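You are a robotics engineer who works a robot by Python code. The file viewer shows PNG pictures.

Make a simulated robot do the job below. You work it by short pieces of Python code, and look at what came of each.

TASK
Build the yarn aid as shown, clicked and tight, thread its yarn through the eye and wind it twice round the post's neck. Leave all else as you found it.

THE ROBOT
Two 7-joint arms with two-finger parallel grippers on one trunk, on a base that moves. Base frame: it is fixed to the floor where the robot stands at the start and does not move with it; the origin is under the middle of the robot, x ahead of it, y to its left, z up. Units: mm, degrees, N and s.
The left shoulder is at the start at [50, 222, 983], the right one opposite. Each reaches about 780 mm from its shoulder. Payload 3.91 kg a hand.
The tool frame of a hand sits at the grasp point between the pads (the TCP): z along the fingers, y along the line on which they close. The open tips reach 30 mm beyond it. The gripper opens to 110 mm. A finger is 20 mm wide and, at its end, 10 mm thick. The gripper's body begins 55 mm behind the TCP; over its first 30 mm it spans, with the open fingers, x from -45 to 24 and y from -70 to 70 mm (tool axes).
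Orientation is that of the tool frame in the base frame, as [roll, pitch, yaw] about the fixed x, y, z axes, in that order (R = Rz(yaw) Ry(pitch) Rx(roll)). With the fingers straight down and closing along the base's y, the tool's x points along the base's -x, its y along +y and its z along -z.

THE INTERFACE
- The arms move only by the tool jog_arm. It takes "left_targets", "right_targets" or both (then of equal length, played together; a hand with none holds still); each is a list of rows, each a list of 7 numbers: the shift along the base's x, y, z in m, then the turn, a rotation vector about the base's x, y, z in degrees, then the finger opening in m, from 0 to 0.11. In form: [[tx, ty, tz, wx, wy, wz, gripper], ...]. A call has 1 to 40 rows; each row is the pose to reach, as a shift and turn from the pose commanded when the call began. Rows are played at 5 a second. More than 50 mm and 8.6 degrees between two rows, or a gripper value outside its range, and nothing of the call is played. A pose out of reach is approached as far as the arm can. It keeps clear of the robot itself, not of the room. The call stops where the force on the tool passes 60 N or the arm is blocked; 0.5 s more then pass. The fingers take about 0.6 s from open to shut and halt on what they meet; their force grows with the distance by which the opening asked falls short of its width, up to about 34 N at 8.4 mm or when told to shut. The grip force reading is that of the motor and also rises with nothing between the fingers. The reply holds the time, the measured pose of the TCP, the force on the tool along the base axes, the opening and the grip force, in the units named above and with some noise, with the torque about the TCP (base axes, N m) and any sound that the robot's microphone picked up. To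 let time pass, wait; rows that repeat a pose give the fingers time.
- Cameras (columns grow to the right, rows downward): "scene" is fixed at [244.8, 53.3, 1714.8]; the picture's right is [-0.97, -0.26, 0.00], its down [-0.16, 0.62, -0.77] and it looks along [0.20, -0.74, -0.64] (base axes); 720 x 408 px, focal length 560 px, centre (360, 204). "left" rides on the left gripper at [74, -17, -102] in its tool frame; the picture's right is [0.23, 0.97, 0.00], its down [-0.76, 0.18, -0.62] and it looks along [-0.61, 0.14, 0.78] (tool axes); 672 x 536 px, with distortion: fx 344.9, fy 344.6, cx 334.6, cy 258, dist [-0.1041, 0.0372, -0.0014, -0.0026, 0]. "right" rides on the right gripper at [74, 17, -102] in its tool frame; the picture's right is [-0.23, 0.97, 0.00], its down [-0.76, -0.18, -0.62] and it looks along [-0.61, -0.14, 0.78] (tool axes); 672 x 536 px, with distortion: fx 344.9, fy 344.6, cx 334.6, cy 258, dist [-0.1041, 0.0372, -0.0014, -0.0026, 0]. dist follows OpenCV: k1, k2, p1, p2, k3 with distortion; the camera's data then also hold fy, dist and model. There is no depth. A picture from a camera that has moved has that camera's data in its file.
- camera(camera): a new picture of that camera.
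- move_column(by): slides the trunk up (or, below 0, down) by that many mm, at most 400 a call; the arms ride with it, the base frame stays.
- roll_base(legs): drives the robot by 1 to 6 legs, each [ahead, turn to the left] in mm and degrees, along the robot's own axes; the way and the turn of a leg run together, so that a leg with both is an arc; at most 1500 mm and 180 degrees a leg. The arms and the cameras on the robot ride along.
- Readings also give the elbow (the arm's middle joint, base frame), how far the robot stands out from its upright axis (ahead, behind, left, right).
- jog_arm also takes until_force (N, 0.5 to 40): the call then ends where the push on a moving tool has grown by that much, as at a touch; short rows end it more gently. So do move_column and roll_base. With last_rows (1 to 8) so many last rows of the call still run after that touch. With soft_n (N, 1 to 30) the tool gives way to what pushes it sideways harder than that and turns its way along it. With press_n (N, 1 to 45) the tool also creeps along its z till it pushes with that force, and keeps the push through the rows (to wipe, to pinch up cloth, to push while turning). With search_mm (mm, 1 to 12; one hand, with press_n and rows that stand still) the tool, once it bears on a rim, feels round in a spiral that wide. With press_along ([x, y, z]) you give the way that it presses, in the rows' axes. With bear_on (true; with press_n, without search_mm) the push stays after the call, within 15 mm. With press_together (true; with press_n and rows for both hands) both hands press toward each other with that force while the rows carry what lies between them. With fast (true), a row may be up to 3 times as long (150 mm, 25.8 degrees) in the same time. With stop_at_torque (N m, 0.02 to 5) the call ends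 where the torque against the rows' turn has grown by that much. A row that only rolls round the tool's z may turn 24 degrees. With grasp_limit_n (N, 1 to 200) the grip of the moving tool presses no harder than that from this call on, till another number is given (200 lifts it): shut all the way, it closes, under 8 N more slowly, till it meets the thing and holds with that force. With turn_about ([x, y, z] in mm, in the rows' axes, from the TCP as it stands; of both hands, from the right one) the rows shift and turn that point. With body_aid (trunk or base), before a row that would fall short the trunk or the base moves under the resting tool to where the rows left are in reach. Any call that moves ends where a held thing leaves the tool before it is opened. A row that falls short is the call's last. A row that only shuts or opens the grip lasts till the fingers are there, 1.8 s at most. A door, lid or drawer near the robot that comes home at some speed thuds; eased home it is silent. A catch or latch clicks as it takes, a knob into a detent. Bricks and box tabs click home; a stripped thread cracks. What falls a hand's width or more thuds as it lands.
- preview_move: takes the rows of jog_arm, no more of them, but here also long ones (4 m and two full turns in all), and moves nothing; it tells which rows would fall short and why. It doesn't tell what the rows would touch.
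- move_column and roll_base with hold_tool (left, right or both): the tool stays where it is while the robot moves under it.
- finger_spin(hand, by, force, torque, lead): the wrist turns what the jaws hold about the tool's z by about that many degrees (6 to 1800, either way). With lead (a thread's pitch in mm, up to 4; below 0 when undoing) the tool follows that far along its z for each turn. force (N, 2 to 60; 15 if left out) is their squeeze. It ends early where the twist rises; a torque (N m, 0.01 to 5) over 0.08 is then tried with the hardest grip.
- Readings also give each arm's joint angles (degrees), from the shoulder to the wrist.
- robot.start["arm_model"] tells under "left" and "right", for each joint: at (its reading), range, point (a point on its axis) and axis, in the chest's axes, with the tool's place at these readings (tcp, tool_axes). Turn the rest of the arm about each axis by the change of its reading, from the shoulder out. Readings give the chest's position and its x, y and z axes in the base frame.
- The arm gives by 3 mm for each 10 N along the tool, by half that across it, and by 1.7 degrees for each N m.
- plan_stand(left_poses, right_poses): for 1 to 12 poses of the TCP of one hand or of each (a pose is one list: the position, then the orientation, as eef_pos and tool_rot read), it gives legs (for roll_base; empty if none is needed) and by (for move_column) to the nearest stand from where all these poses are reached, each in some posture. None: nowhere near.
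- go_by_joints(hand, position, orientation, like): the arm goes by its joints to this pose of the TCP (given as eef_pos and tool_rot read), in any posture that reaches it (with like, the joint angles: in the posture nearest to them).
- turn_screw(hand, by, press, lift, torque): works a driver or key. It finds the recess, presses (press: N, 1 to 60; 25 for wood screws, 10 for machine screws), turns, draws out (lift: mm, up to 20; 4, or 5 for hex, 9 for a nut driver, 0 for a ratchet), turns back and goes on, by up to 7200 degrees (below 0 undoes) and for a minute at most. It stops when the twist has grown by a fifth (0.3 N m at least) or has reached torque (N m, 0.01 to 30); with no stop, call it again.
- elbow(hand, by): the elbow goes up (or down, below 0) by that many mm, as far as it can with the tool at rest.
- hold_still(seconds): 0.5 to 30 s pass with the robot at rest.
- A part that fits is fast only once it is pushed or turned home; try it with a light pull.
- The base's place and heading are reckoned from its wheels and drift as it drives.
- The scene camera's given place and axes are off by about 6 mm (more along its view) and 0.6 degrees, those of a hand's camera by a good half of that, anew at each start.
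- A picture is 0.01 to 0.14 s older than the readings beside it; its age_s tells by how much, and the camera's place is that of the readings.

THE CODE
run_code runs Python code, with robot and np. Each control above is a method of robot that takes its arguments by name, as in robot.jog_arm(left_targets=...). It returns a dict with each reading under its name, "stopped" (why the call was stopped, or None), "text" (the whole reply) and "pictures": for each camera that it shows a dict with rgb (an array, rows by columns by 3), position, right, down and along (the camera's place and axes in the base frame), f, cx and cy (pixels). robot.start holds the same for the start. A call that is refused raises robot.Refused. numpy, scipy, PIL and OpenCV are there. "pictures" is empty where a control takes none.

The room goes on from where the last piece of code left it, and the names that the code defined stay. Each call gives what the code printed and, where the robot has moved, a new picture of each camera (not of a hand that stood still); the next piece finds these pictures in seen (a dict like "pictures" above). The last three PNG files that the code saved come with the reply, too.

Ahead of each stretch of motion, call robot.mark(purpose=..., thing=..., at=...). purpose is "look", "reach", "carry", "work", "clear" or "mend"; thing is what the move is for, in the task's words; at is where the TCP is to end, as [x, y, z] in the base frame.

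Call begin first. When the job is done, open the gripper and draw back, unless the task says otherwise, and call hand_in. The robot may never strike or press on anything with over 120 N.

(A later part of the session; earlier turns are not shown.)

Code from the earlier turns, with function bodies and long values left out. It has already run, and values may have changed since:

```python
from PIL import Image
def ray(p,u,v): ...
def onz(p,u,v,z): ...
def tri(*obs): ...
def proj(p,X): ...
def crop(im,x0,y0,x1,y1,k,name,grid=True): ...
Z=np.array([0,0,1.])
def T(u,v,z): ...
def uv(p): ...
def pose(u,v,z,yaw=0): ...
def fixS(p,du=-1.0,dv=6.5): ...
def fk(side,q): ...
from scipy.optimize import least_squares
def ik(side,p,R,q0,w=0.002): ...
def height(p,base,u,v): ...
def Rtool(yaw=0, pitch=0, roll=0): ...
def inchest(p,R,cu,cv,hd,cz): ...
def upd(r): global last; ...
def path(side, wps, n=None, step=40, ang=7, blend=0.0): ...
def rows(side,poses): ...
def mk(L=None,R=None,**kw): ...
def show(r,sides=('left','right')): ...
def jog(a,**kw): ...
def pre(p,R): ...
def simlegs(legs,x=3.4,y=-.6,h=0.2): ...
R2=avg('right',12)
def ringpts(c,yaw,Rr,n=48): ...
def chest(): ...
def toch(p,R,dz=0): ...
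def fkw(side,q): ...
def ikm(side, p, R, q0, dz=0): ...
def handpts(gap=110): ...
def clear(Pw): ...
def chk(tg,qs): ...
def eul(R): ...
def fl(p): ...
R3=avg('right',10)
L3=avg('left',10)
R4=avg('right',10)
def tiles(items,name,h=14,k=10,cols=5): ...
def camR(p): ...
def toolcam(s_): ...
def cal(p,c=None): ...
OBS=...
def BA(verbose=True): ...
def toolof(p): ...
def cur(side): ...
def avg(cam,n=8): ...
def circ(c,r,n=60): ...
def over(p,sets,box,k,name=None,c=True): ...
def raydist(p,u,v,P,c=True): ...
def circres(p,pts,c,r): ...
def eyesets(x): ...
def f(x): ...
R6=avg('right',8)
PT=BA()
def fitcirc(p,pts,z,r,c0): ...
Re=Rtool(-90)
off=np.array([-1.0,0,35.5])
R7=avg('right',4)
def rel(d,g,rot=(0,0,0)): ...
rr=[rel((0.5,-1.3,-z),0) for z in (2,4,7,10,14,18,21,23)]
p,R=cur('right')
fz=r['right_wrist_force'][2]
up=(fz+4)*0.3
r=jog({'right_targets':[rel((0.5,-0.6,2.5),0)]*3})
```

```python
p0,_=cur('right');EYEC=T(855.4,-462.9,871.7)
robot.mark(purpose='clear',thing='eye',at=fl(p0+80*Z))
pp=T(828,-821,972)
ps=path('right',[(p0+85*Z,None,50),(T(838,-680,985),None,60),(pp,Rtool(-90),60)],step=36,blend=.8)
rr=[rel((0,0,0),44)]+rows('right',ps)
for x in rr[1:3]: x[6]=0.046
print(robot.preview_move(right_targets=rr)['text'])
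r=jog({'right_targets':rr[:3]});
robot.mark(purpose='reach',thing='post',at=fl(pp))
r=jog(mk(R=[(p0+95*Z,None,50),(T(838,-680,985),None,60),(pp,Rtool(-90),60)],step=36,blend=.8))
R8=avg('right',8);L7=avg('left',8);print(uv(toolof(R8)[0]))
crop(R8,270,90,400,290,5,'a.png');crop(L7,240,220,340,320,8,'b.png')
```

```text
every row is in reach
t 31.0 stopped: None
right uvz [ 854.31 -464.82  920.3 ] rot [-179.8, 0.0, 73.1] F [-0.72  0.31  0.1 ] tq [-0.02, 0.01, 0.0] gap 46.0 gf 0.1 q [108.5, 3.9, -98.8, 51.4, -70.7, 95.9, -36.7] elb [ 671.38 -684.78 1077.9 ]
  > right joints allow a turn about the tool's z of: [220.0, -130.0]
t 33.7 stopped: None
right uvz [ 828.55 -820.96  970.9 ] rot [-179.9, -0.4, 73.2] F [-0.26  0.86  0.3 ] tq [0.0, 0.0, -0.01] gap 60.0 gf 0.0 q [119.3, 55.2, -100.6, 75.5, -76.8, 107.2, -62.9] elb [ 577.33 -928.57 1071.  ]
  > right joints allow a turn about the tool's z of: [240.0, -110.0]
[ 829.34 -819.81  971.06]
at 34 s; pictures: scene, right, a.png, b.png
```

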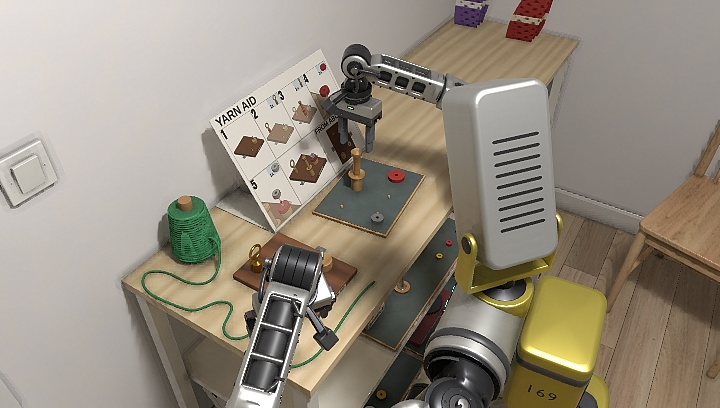

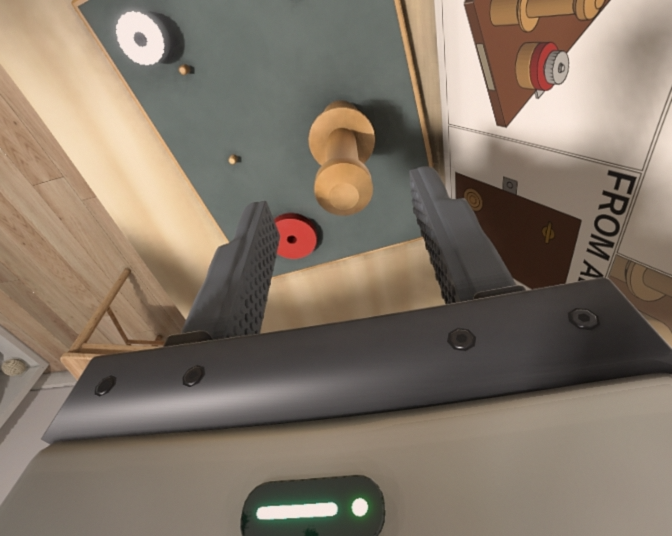

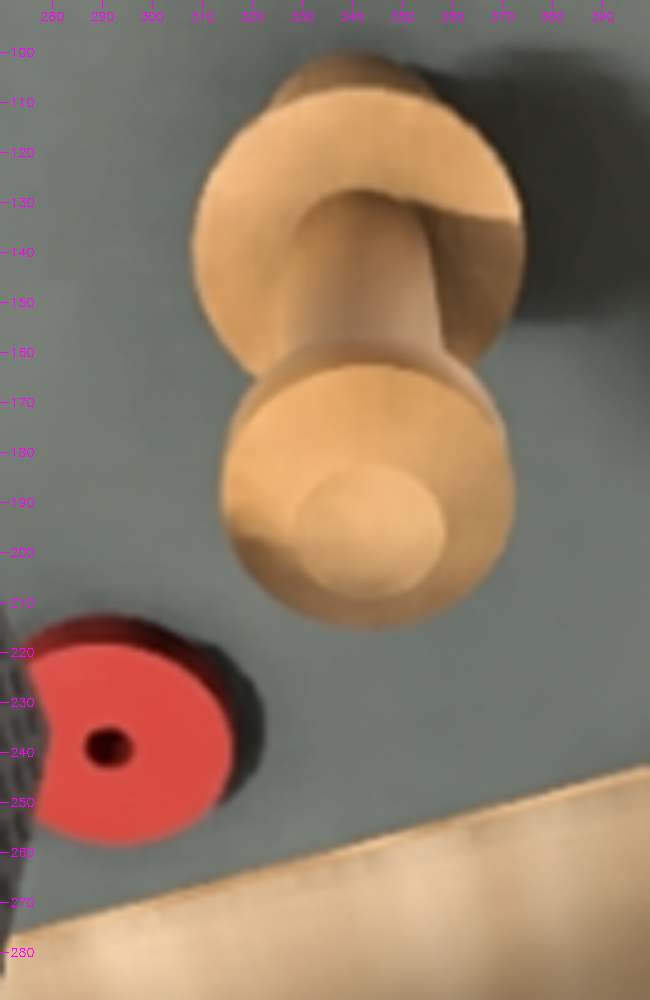

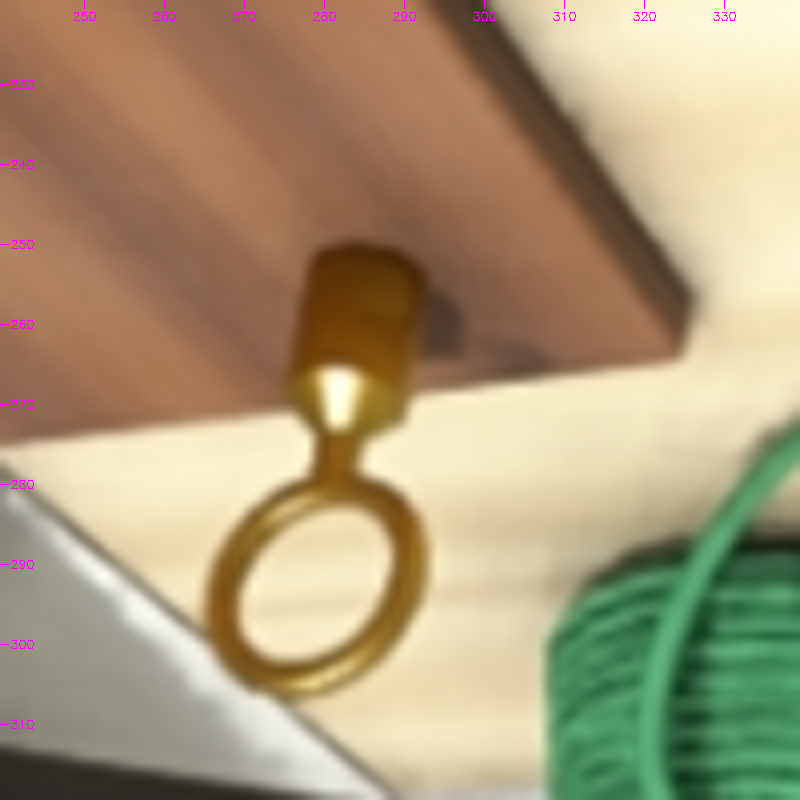

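```python
crop(R2,250,0,350,125,8,'a.png')
tiles([(R8,139,38.5),(R8,183,71),(R8,291.3,239),(R8,232,161),(R3,394.5,252.5),(R8,561,68),(L3,11.7,262),(L3,27.8,244.5)],'b.png',cols=4)
```

```text
at 34 s; pictures: a.png, b.png
```

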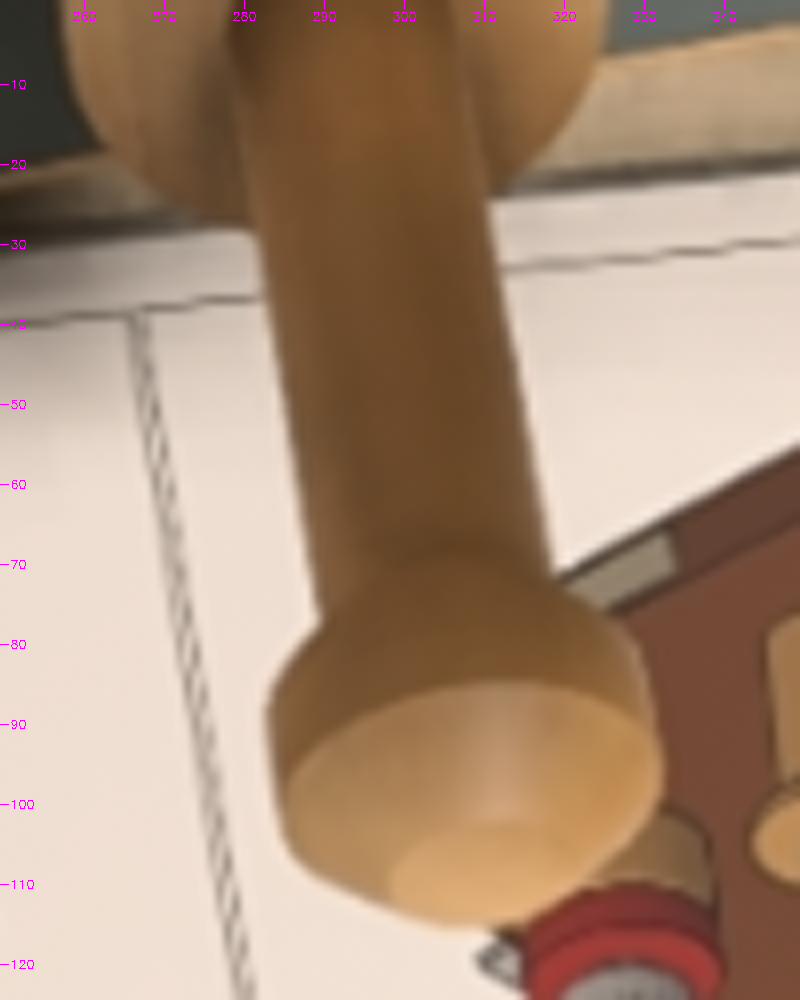

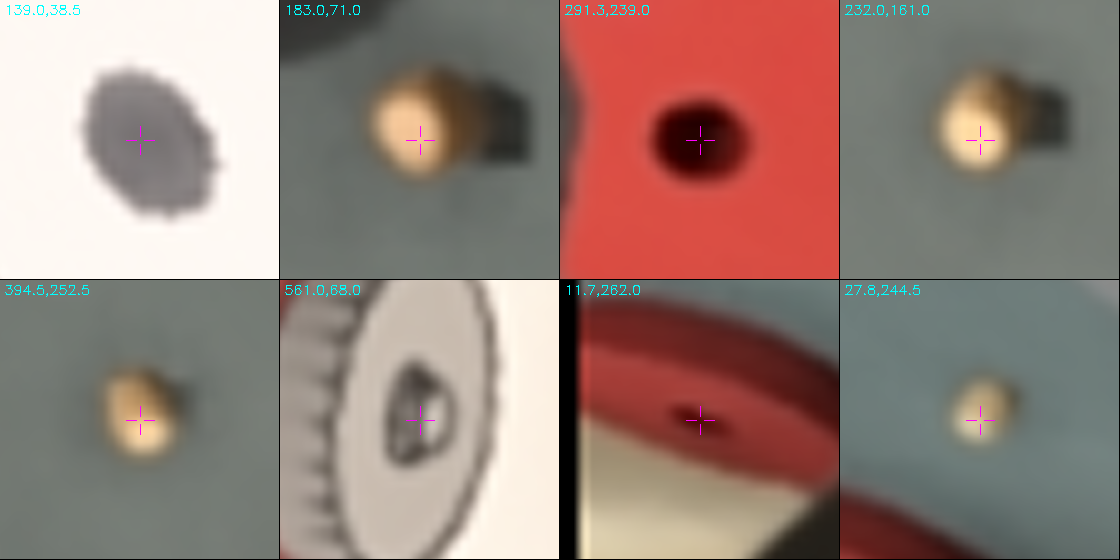

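```python
OBS['nut'].append((R8,140,38.7));OBS['peg1'].append((R8,182.2,70));OBS['cnut'].append((R8,561,67.3))
OBS['disc']=[(R8,291.3,239.1),(L3,11.7,262)];OBS['peg2']=[(R8,231.6,160.3),(R3,394.8,253.3),(L3,27.6,244.4)]
OBS['postpin'].append((R7,85.1,254.7));OBS['br1'].append((R7,144,89.6))
PT=BA()
def f(x):
    u,v,r,z0,rf,zf,rc,zc,rt,zt_,rn=x;e=[]
    e+=circres(R4,[(365,228),(355,231),(348,239),(376,231)],T(u,v,z0),r)
    e+=circres(R8,[(341,100.2),(330,104),(324,110),(351,102.7)],T(u,v,z0),r)
    e+=circres(R4,[(338,282),(345,266),(369,260),(393,266),(400,280),(392,295),(348,299)],T(u,v,zf),rf)
    e+=circres(R3,[(477,272),(482,258),(497,251),(484,284)],T(u,v,zf),rf)
    e+=circres(R8,[(308,139),(317,117),(341,107),(364,116),(374,138),(366,161),(319,163)],T(u,v,zf),rf)
    e+=circres(R2,[(257.5,3),(263,18),(279,28),(313,22),(324,6)],T(u,v,zf),rf)
    e+=circres(R8,[(343,162.2),(322,170.5),(313.7,188),(322,207),(343,215.3),(364,208),(372.4,188),(364,170)],T(u,v,zc),rc)
    e+=circres(R2,[(285,101),(295,89.5),(313,84.4),(327,88),(332.4,96)],T(u,v,zc),rc)
    e+=circres(R8,[(343,182.3),(328.4,195.5),(343.5,209.2),(358.4,196)],T(u,v,zt_),rt)
    e+=circres(R2,[(298,110),(312,102),(310,115.4),(322,108)],T(u,v,zt_),rt)
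    e+=circres(R8,[(342,127.2),(331,131.5),(352,130.5)],T(u,v,zf),rn)
    return e+[(z0-811.5)*.3]
r_=least_squares(f,[828,-821,14,811,21,854,14,918,7,925,10]);print(r_.x,np.std(r_.fun));POST=r_.x
u,v,r,z0,rf,zf,rc,zc,rt,zt_,rn=POST
sets=[circ(T(u,v,z0),r),circ(T(u,v,zf),rf),circ(T(u,v,zc),rc),circ(T(u,v,zt_),rt),circ(T(u,v,zc-8),rc)]
Image.fromarray(np.hstack([over(R8,sets,(290,90,390,225),6),over(R2,sets,(250,0,350,135),6)])).save('a.png')
```

```text
rms 0.98 L [0.54, -0.79, 3.71, -0.26, -0.06, -0.11] R [-1.63, 0.39, 0.39, -0.3, -0.23, -0.11] [ 9.46 29.34  0.77]
sd [0.27, 0.59, 0.64, 0.12, 0.06, 0.11, 0.21, 0.42, 0.47, 0.07, 0.06, 0.05, 0.12, 0.73, 0.16]
nut [ 719.4  -737.77  826.8 ] [0.34 0.3  0.68] [[0.1, -0.5], [1.6, 0.5], [0.1, 0.2], [-0.5, -0.4], [-0.9, 0.5]]
peg1 [ 733.09 -761.59  818.02] [0.4  0.34 0.77] [[-0.0, -0.9], [1.4, 0.4], [-0.1, 0.0], [-1.0, 0.2]]
m2 [ 682.23 -711.3   811.5 ] [0.43 0.31 0.71] [[-0.3, -0.2], [1.1, 0.6], [0.0, 0.2], [-0.5, -0.4]]
m1 [ 870.71 -690.72  814.01] [0.34 0.41 1.24] [[0.3, 0.2], [0.3, 0.5], [-0.3, -0.4]]
cscrew [ 928.66 -726.71  850.21] [0.41 0.38 0.68] [[-1.1, -0.5], [0.6, 1.3], [1.0, -0.2], [0.4, -0.5]]
cnut [ 949.64 -798.77  882.98] [0.38 0.41 0.7 ] [[-0.4, -0.7], [2.1, 0.5], [0.4, -0.4], [-1.5, 0.2]]
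ccorn [ 916.18 -765.46  827.88] [0.36 0.45 0.71] [[-1.0, -0.5], [0.8, 1.1], [1.0, -0.5], [0.3, -0.2]]
cframe [ 908.86 -591.37  811.57] [0.85 0.61 0.9 ] [[0.0, 0.2], [-0.1, -0.4]]
b2 [ 893.08 -582.24  815.89] [0.79 0.6  0.86] [[0.0, 0.0], [-0.0, -0.1]]
eyepin [ 855.27 -463.14  832.89] [0.36 0.51 1.12] [[0.0, -0.1], [-0.3, 0.1]]
postpin [ 715.39 -462.91  836.76] [0.51 0.32 0.7 ] [[-1.2, -0.6], [-0.1, 0.0], [1.2, 0.5]]
br1 [ 773.69 -401.64  802.77] [0.44 0.3  0.85] [[-1.2, -1.4], [0.3, -0.2], [1.2, 1.4]]
br2 [ 797.05 -402.31  803.37] [0.43 0.33 0.94] [[0.0, -0.2], [-0.6, 0.1]]
b4 [ 677.71 -425.84  815.83] [0.51 0.37 0.69] [[0.0, -0.7], [-1.1, 0.4]]
yend [ 630.73 -580.31  804.  ] [0.59 0.65 0.85] [[0.0, 0.2], [0.2, -0.2]]
disc [ 764.73 -911.26  821.95] [0.73 0.96 1.41] [[-0.2, 0.3], [0.5, -0.1]]
peg2 [ 740.67 -831.15  817.35] [0.46 0.55 1.03] [[-0.0, 0.3], [0.1, -0.5], [-0.0, 0.2]]
[[-0.2, -0.1], [-0.3, 0.4], [-0.1, -0.4], [-0.7, 1.5], [-0.4, 0.1], [-0.3, 0.0], [-0.6, -0.7], [0.4, -0.4], [0.1, 0.7], [0.3, -0.9], [0.3, 0.3], [-0.6, -0.4], [-0.7, 0.0]]
[ 829.85 -821.96   14.05  810.64   21.25  856.11   13.98  924.59    7.
  930.59    8.87] 0.7323268685542808
at 34 s; pictures: a.png
```

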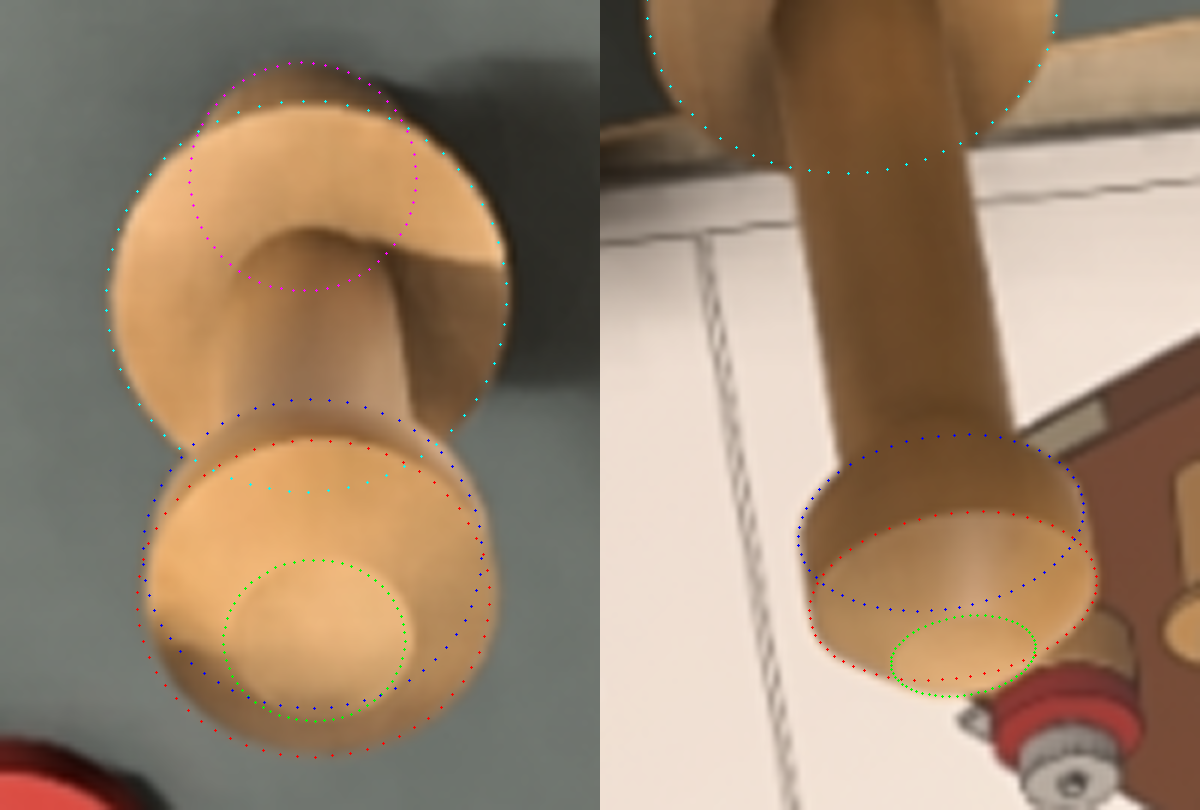

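```python
pg=T(830.3,-821.9,931)
robot.mark(purpose='reach',thing='post',at=fl(pg))
a=mk(R=[(pg+12*Z,Rtool(-90),48),(pg,Rtool(-90),44)],step=16)
rr=a['right_targets'];rr.append(rr[-1][:6]+[0.044]);rr.append(rr[-1][:6]+[0.0])
r=jog(a)
R9=avg('right',6);print(uv(toolof(R9)[0]),eul(toolof(R9)[1]))
crop(R9,270,90,410,320,5,'a.png')
```

```text
t 35.1 stopped: None
right uvz [ 830.08 -823.95  931.8 ] rot [-179.9, 0.4, 73.1] F [-0.6  -0.08  0.  ] tq [-0.02, -0.01, 0.02] gap 26.5 gf 34.3 q [115.4, 57.4, -101.4, 79.2, -78.8, 102.9, -62.1] elb [ 572.63 -935.52 1054.3 ]
  > right joints allow a turn about the tool's z of: [230.0, -110.0]
[ 830.84 -823.14  932.32] [-179.78586576864822, 0.5006893089840388, 73.2922971872237]
at 35 s; pictures: scene, right, a.png
```

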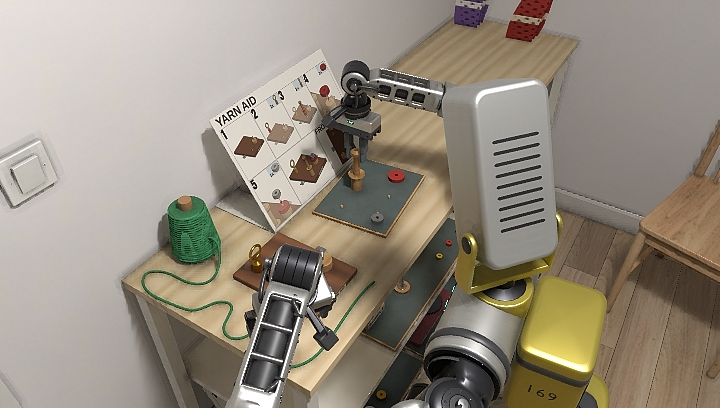

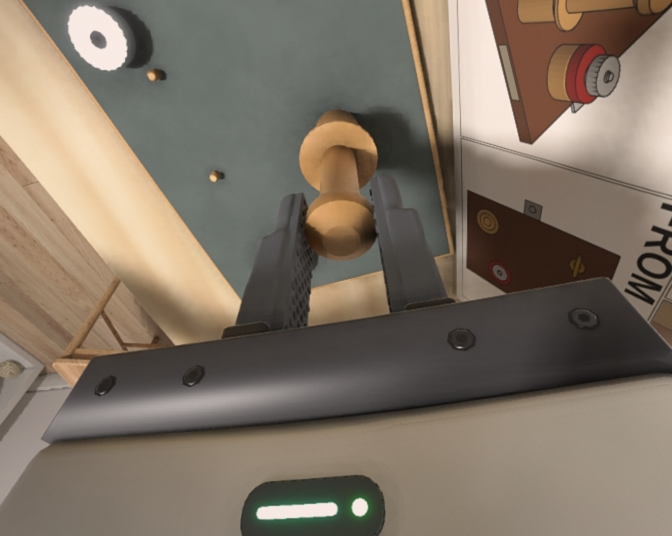

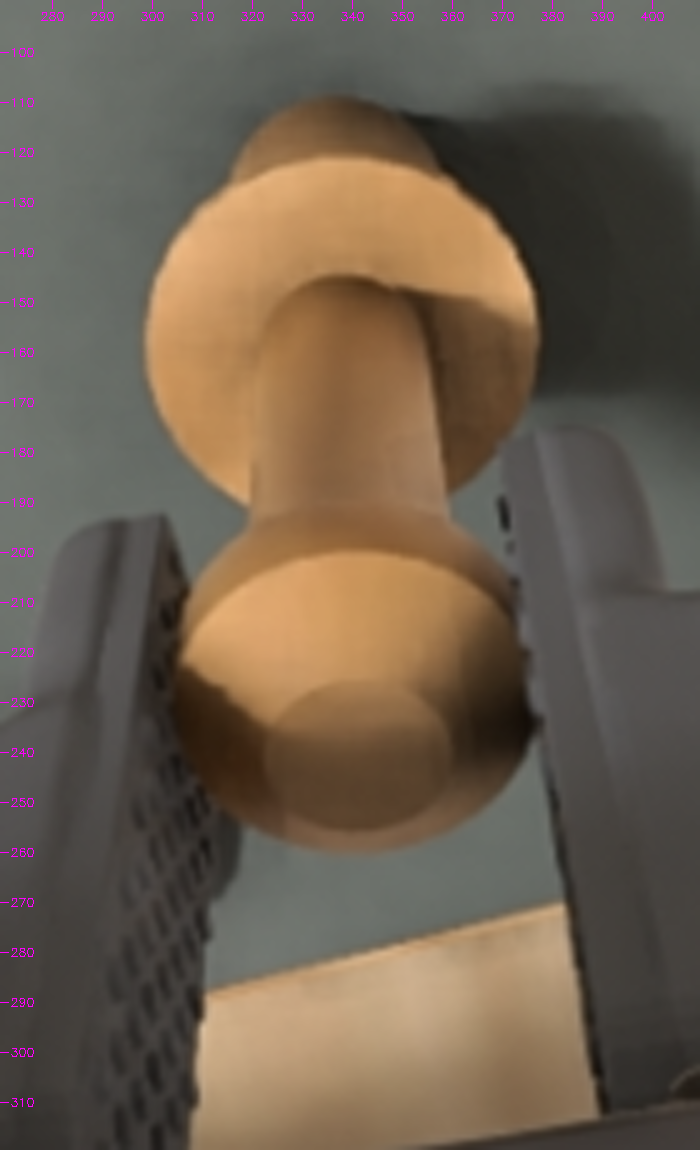

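```python
p0,R0_=cur('right')
ph=PT['postpin']+(12+121.3)*Z+T(0,-0.5,0)
robot.mark(purpose='carry',thing='post',at=fl(ph))
a=mk(R=[(p0+42*Z,None,0),(T(805,-580,988),None,0),(T(775,-490,985),None,0),(ph,R0_,0)],step=32,blend=.8)
print(robot.preview_move(**a)['text'])
r=jog(a)
R10=avg('right',8);L8=avg('left',8);print(uv(toolof(R10)[0]),eul(toolof(R10)[1]))
crop(R10,270,90,410,320,5,'a.png');crop(L8,160,160,260,320,7,'b.png')
```

```text
every row is in reach
t 38.5 stopped: None
right uvz [ 712.35 -463.07  967.7 ] rot [-180.0, 0.4, 73.1] F [-0.35 -0.21 -0.4 ] tq [-0.01, -0.03, 0.02] gap 26.5 gf 34.1 q [119.2, 14.5, -93.4, 88.3, -61.8, 95.3, -9.6] elb [ 648.35 -742.39 1123.2 ]
  > right joints allow a turn about the tool's z of: [220.0, -170.0]
[ 713.23 -463.35  967.6 ] [-179.90197465100908, 0.4365458838487175, 73.18076363635282]
at 39 s; pictures: scene, right, a.png, b.png
```

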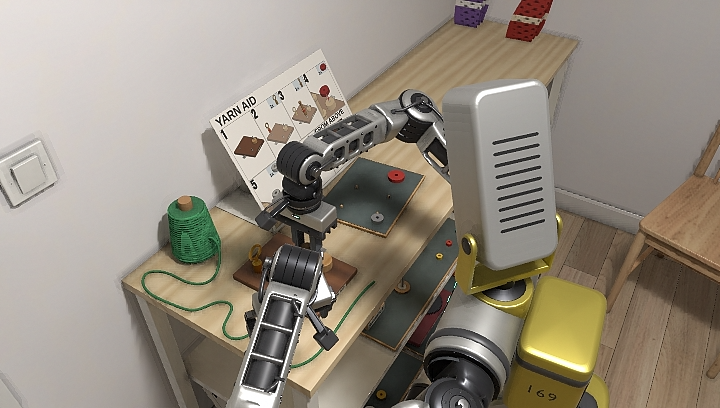

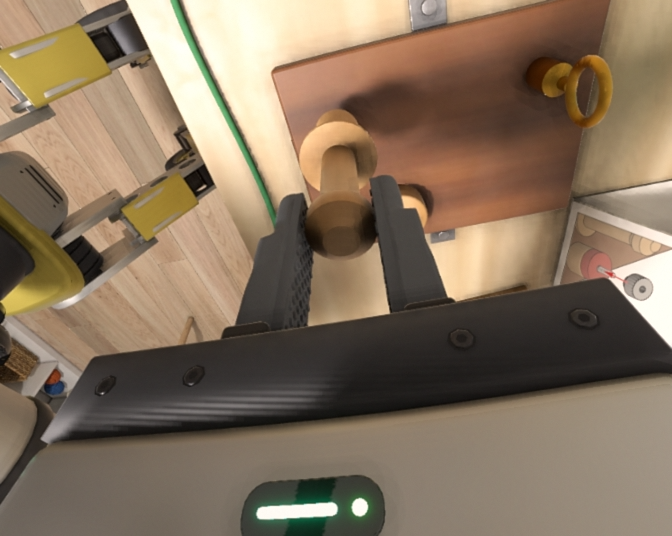

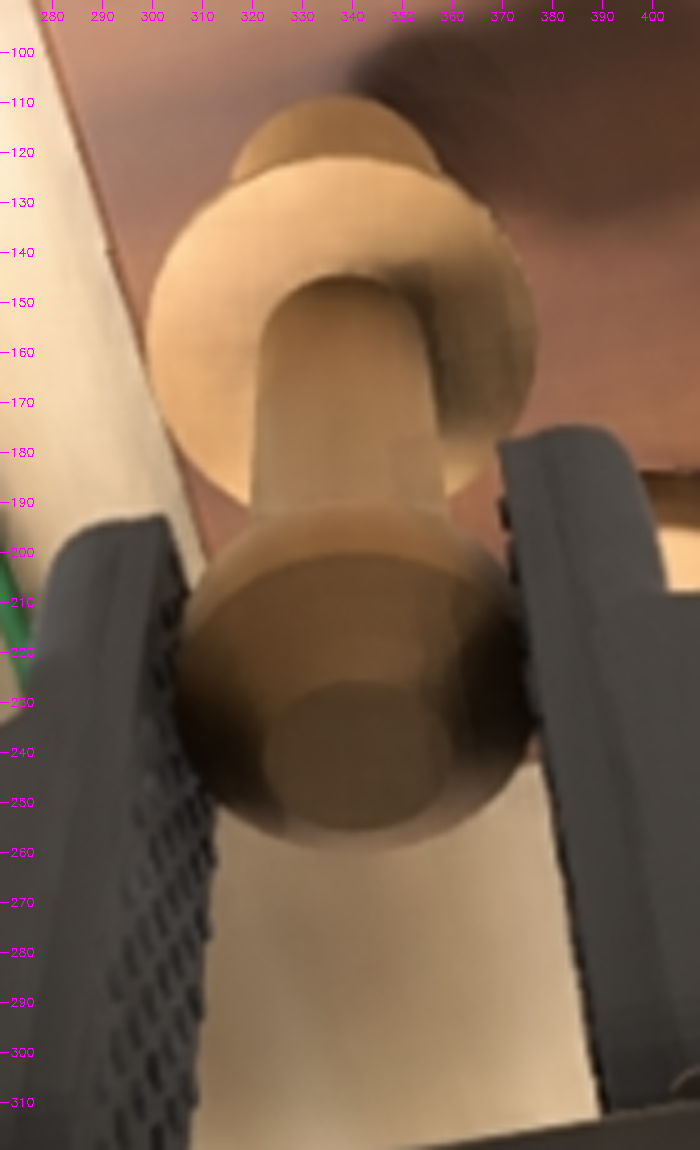

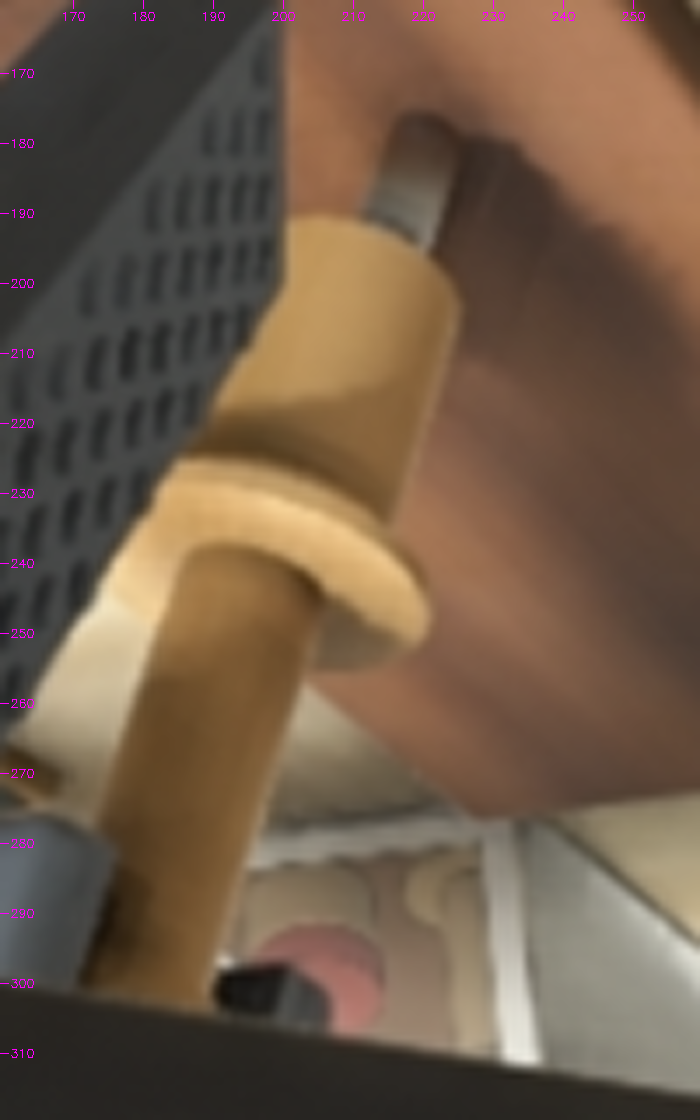

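```python
A10=[(337,108.7),(326,112.3),(319,119),(316,125),(348,111.5),(355,118.5),(358,124)];A8=[(205,190.3),(213,192),(220,196.5),(225.3,203)]
def f(x): return circres(R10,A10,T(*x),14)+circres(L8,A8,T(*x),14)
r_=least_squares(f,[714,-463,846]);print(r_.x,r_.fun,'pin',uv(PT['postpin']))
for z in(845,847):
    print(z,least_squares(lambda x:circres(R10,A10,T(*x,z),14),[714,-463]).x,least_squares(lambda x:circres(L8,A8,T(*x,z),14),[714,-463]).x)
tiles([(R10,*proj(cal(R10),PT[n])[0]) for n in('b4','b2')]+[(L8,*proj(cal(L8),PT[n])[0]) for n in('b4','b2')],'a.png',cols=4)
tiles([(R6,*proj(cal(R6),PT[n])[0]) for n in('b4','postpin')],'b.png',cols=2)
```

```text
[ 712.5  -462.31  848.26] [ 0.39  0.   -0.08  0.03  0.39  0.02  0.12  0.47  0.19 -0.79 -0.19] pin [ 715.39 -462.91  836.76]
845 [ 712.46 -462.93] [ 714.86 -465.79]
847 [ 712.57 -462.43] [ 713.13 -463.88]
at 39 s; pictures: a.png, b.png
```

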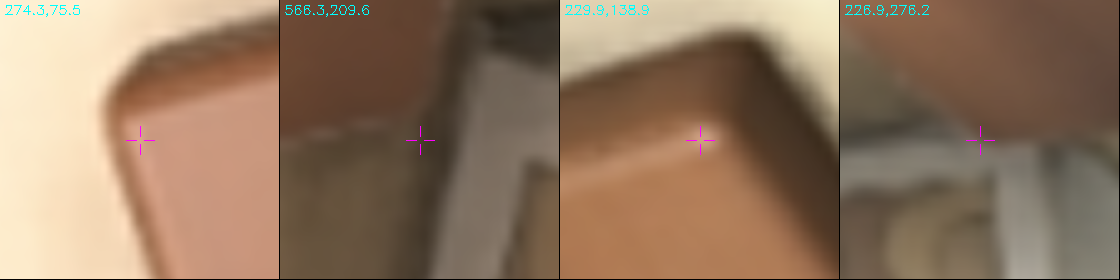

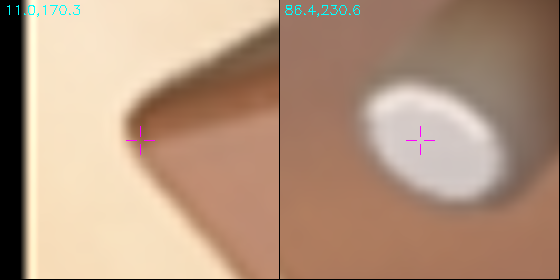

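```python
p0,_=cur('right')
robot.mark(purpose='work',thing='post',at=fl(p0+T(2.4,0.7,-30)))
rr=[rel((2.4,0.7,-z),0) for z in (3,6,9,12,16,20,24,28,31,34)]
r=jog({'right_targets':rr},until_force=7)
p,R=cur('right');print(uv(p),uv(p-p0),eul(R))
L9=avg('left',4);crop(L9,160,160,260,320,7,'b.png')
```

```text
t 41.3 stopped: stopped in row 10 (right hand): the force on the tool changed by as much as was asked; the commanded pose now lies on the row's line, as far along as the tool got
right uvz [ 714.97 -463.12  937.6 ] rot [-179.9, 0.3, 73.1] F [-4.27 -3.17 -0.5 ] tq [0.02, -0.08, -0.09] gap 26.5 gf 33.9 q [117.4, 15.0, -96.1, 91.1, -63.7, 91.2, -8.8] elb [ 652.23 -745.92 1112.6 ]
  > right joints allow a turn about the tool's z of: [210.0, -170.0]
  > heard: snap
  > stopped in row 10 (right hand): the force on the tool changed by as much as was asked; the commanded pose now lies on the row's line, as far along as the tool got
[ 715.28 -462.48  937.76] [  2.05   0.87 -29.84] [179.98817498380586, 0.2779189382938279, 73.13686637444589]
at 41 s; pictures: scene, right, b.png
```

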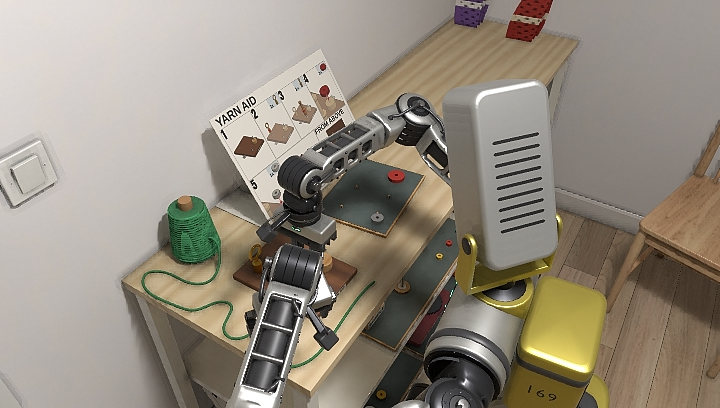

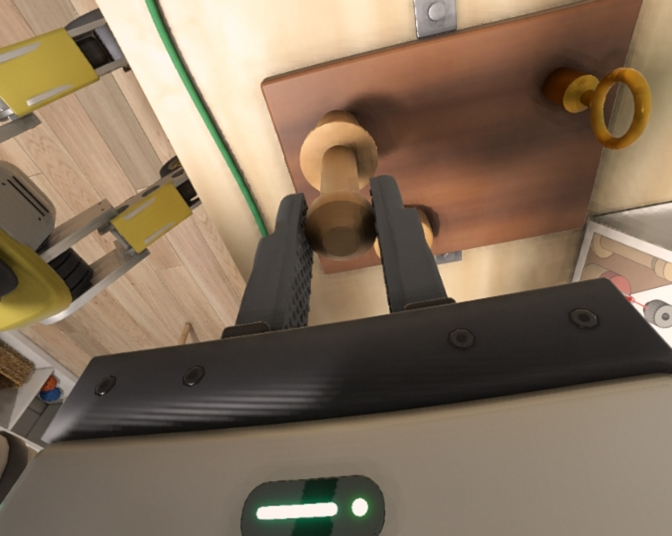

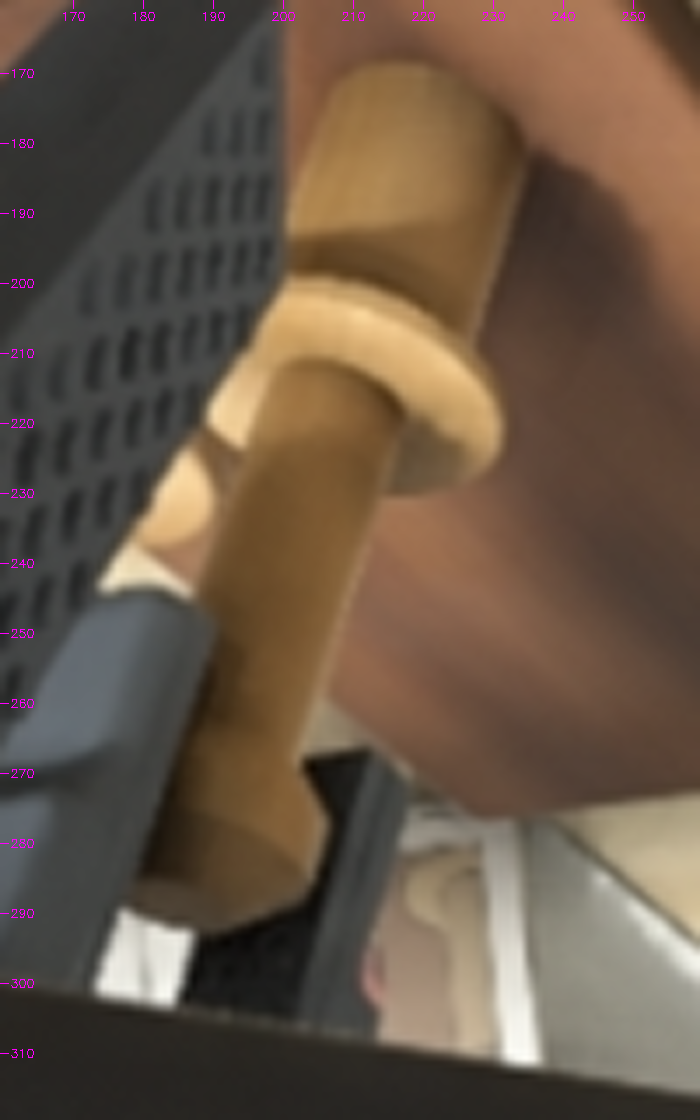

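```python
r=jog({'right_targets':[rel((-0.6,-0.5,-2),0)]+[rel((-0.8,-0.6,-4),0)]*3});print(uv(cur('right')[0]))
fz=r['right_wrist_force'][2];up=(fz+4)*0.45
r=jog({'right_targets':[rel((0,0,up/2),0)]+[rel((0,0,up),0)]*3});print(up,uv(cur('right')[0]))
```

```text
t 42.2 stopped: None
right uvz [ 714.88 -463.15  937.6 ] rot [180.0, 0.3, 73.1] F [-2.25 -2.25  5.5 ] tq [-0.07, 0.06, -0.02] gap 26.5 gf 33.7 q [117.3, 15.0, -96.1, 91.1, -63.8, 91.2, -8.8] elb [ 652.23 -745.92 1112.6 ]
  > right joints allow a turn about the tool's z of: [210.0, -170.0]
[ 715.33 -462.54  937.73]
t 43.1 stopped: None
right uvz [ 714.88 -463.15  937.6 ] rot [-179.9, 0.3, 73.1] F [-2.55 -2.96 -1.8 ] tq [0.07, -0.04, -0.02] gap 26.5 gf 33.8 q [117.3, 15.0, -96.0, 91.1, -63.7, 91.2, -8.8] elb [ 652.23 -745.92 1112.6 ]
  > right joints allow a turn about the tool's z of: [210.0, -170.0]
4.275 [ 715.29 -462.54  937.74]
at 43 s; pictures: scene
```

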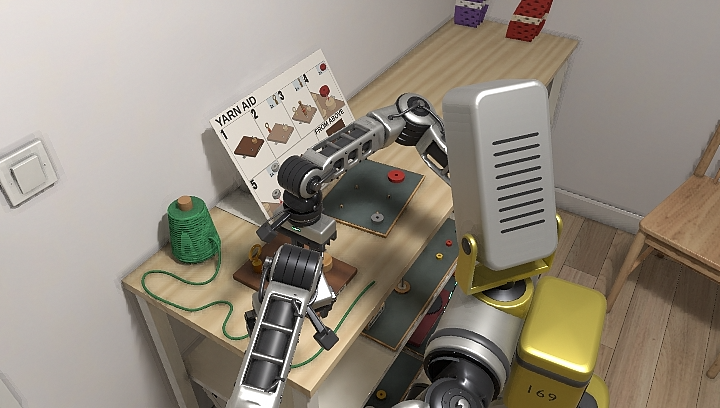

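```python
p0,R0_=cur('right');POSTC=T(715.3,-462.6,817)
robot.mark(purpose='clear',thing='post',at=fl(T(735,-565,945)))
ps=path('right',[(p0+T(0,-35,8),None,58),(T(735,-565,945),Rtool(-90),66)],step=30,blend=.6)
rr=[rel((0,0,0),54)]+rows('right',ps)
for x in rr[1:]: x[6]=max(x[6],0.056)
r=jog({'right_targets':rr})
R11=avg('right',8);print(uv(toolof(R11)[0]))
crop(R11,280,80,420,220,7,'a.png');crop(R6,160,270,260,350,9,'b.png')
```

```text
t 44.8 stopped: None
right uvz [ 735.36 -566.64  946.2 ] rot [-179.8, 0.1, 73.2] F [-0.53  0.36  0.6 ] tq [0.05, 0.01, -0.02] gap 65.6 gf 0.0 q [117.5, 33.1, -95.8, 99.5, -65.6, 95.6, -17.3] elb [ 633.8  -831.92 1101.  ]
  > right joints allow a turn about the tool's z of: [210.0, -160.0]
[ 736.37 -567.57  945.96]
at 45 s; pictures: scene, right, a.png, b.png
```

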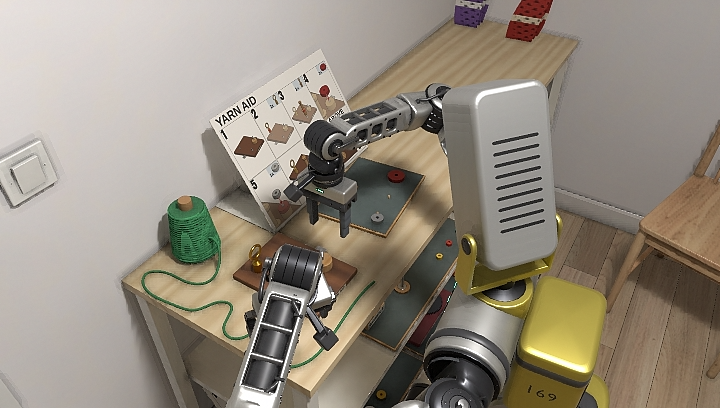

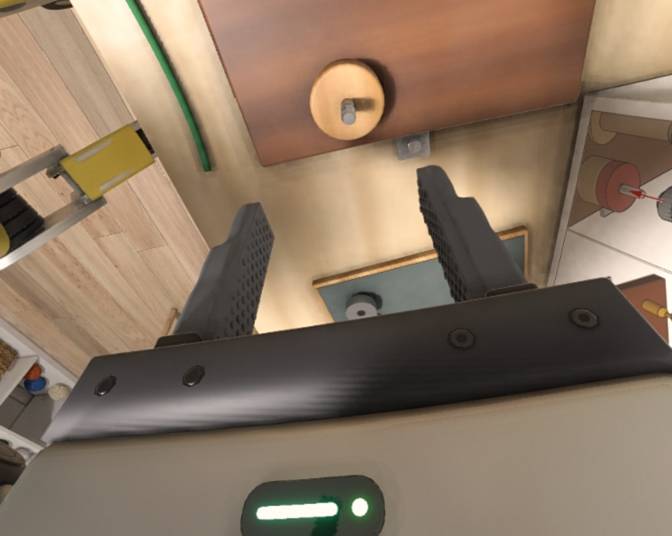

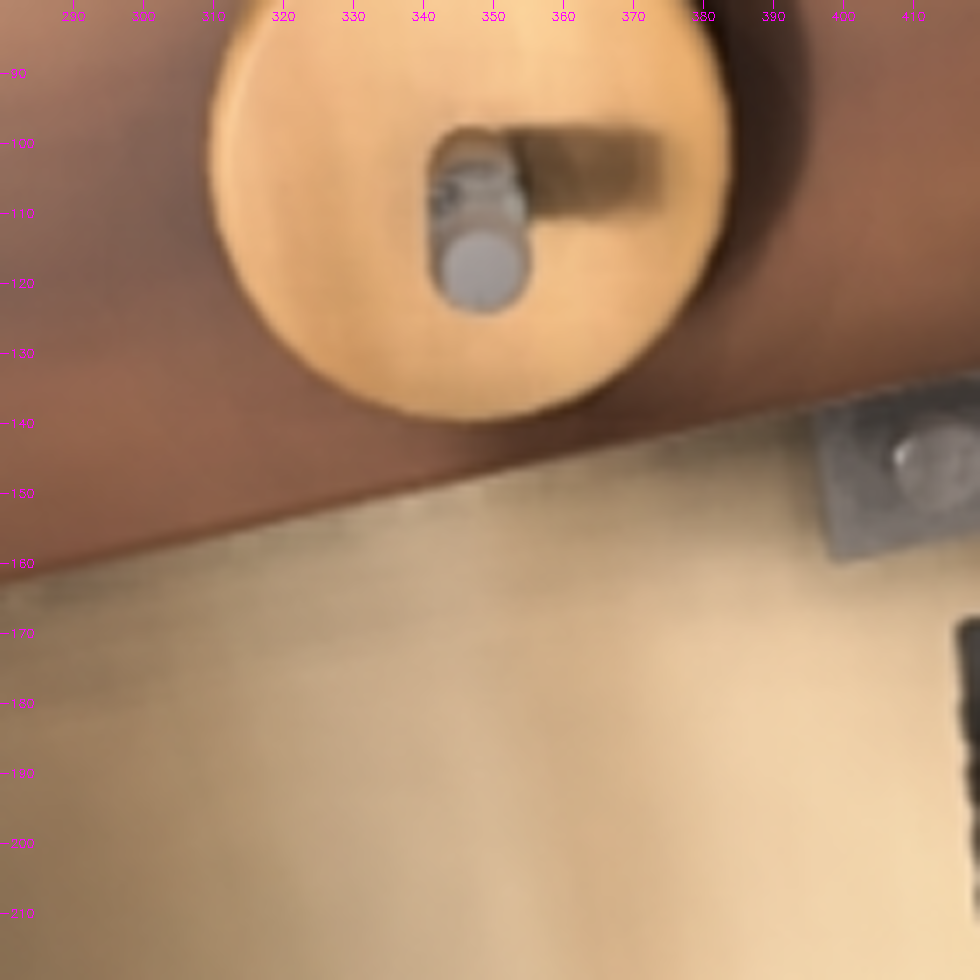

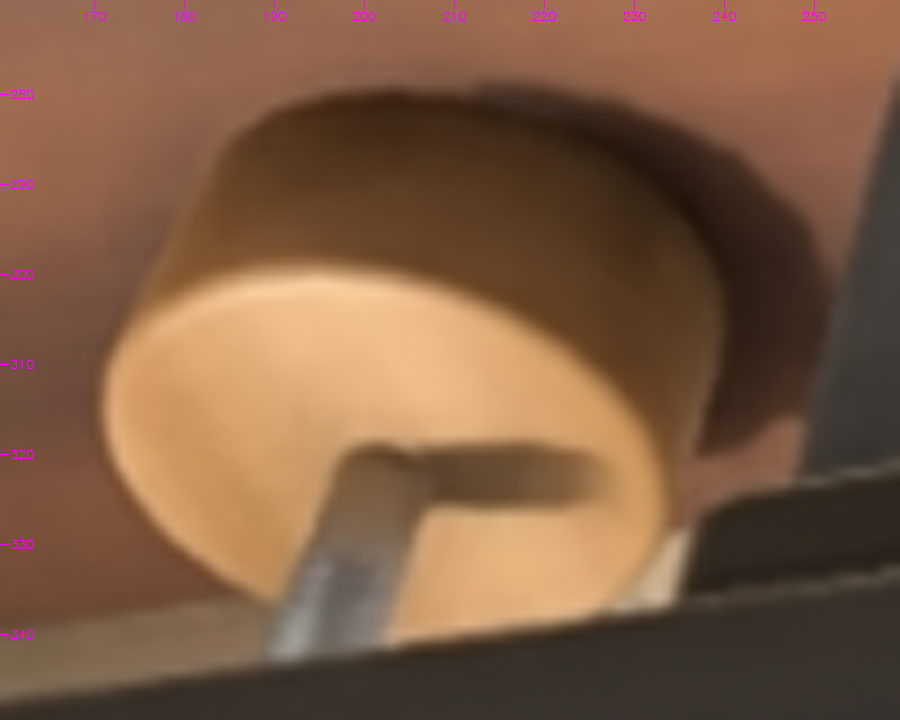

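```python
tiles([(R11,361.5,313.5),(R11,318,287),(R11,524,236),(R11,207.5,171),(R11,581,101),(R11,594,96),(R10,578,212),(R11,348.2,118.2)],'a.png',cols=4)
B11=[(309.5,103),(317,125),(346,139.6),(373,128),(384,103),(313.5,82),(379,82)];B6=[(171,314),(177,304),(194,298.7),(215,304),(229,316),(233.5,326),(227,337),(186,334.5),(175,324)]
def f(x):
    u,v,zb_,rb,zs=x
    e=circres(R11,B11,T(u,v,zb_),rb)+circres(R6,B6,T(u,v,zb_),rb)
    e+=list(uv(onz(cal(R11),348.2,118.2,zs))[:2]-[u,v]);return e
r_=least_squares(f,[743,-547,839,20,868]);print(r_.x,np.std(r_.fun))
print(uv(onz(cal(R11),347,104.5,r_.x[2])),uv(onz(cal(R6),202,323,r_.x[2])))
```

```text
[ 745.45 -548.07  835.94   21.62  863.87] 0.44739661815246
[ 745.45 -548.4   835.94] [ 744.43 -549.91  835.94]
at 45 s; pictures: a.png
```

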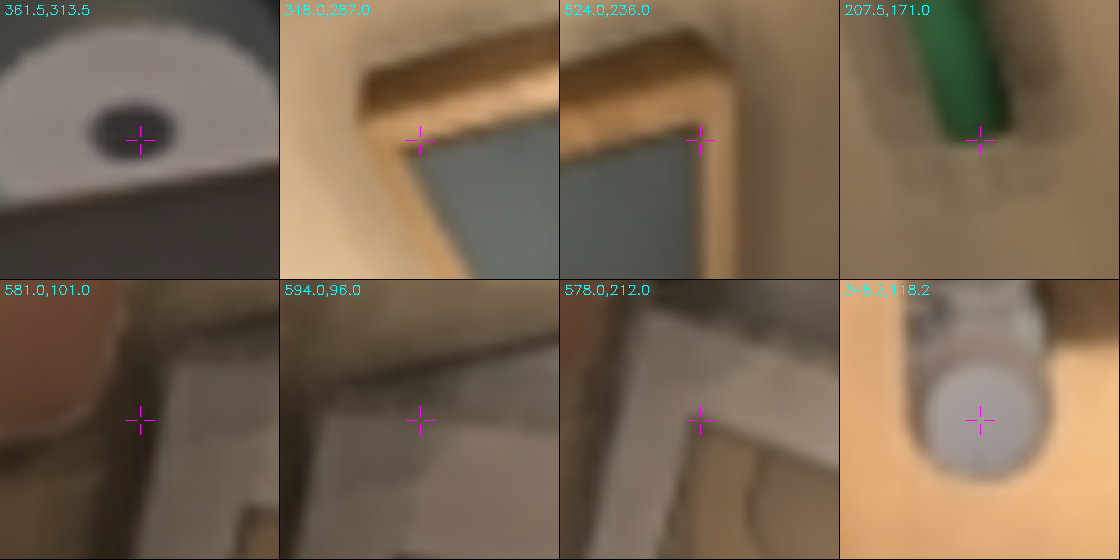

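```python
STUD=T(745.4,-548.1,863.9);ZBOSS=836
OBS['nut'].append((R11,360.8,312.8));OBS['m2'].append((R11,316,287.8));OBS['m1'].append((R11,524,234.3));OBS['yend'].append((R11,207.3,170.6));OBS['cframe']+=[(R11,591.8,109.6),(R10,577,212)]
pg=T(764.7,-911.3,875)
robot.mark(purpose='reach',thing='red disc',at=fl(pg-31*Z))
a=mk(R=[(T(762,-860,915),None,66),(pg,Rtool(-90),66)],step=38,blend=1)
print(robot.preview_move(**a)['text'])
r=jog(a)
R12=avg('right',8);print(uv(toolof(R12)[0]))
crop(R12,270,110,410,250,7,'a.png')
```

```text
every row is in reach
t 47.3 stopped: None
right uvz [ 762.7 -910.1  875.6] rot [179.8, -0.4, 73.2] F [-0.06  0.19 -0.3 ] tq [-0.04, 0.01, 0.02] gap 65.6 gf 0.1 q [113.0, 78.7, -101.6, 93.4, -84.6, 100.4, -68.9] elb [ 492.36 -992.45 1012.4 ]
  > right joints allow a turn about the tool's z of: [240.0, -100.0]
[ 762.86 -907.42  876.14]
at 48 s; pictures: scene, right, a.png
```

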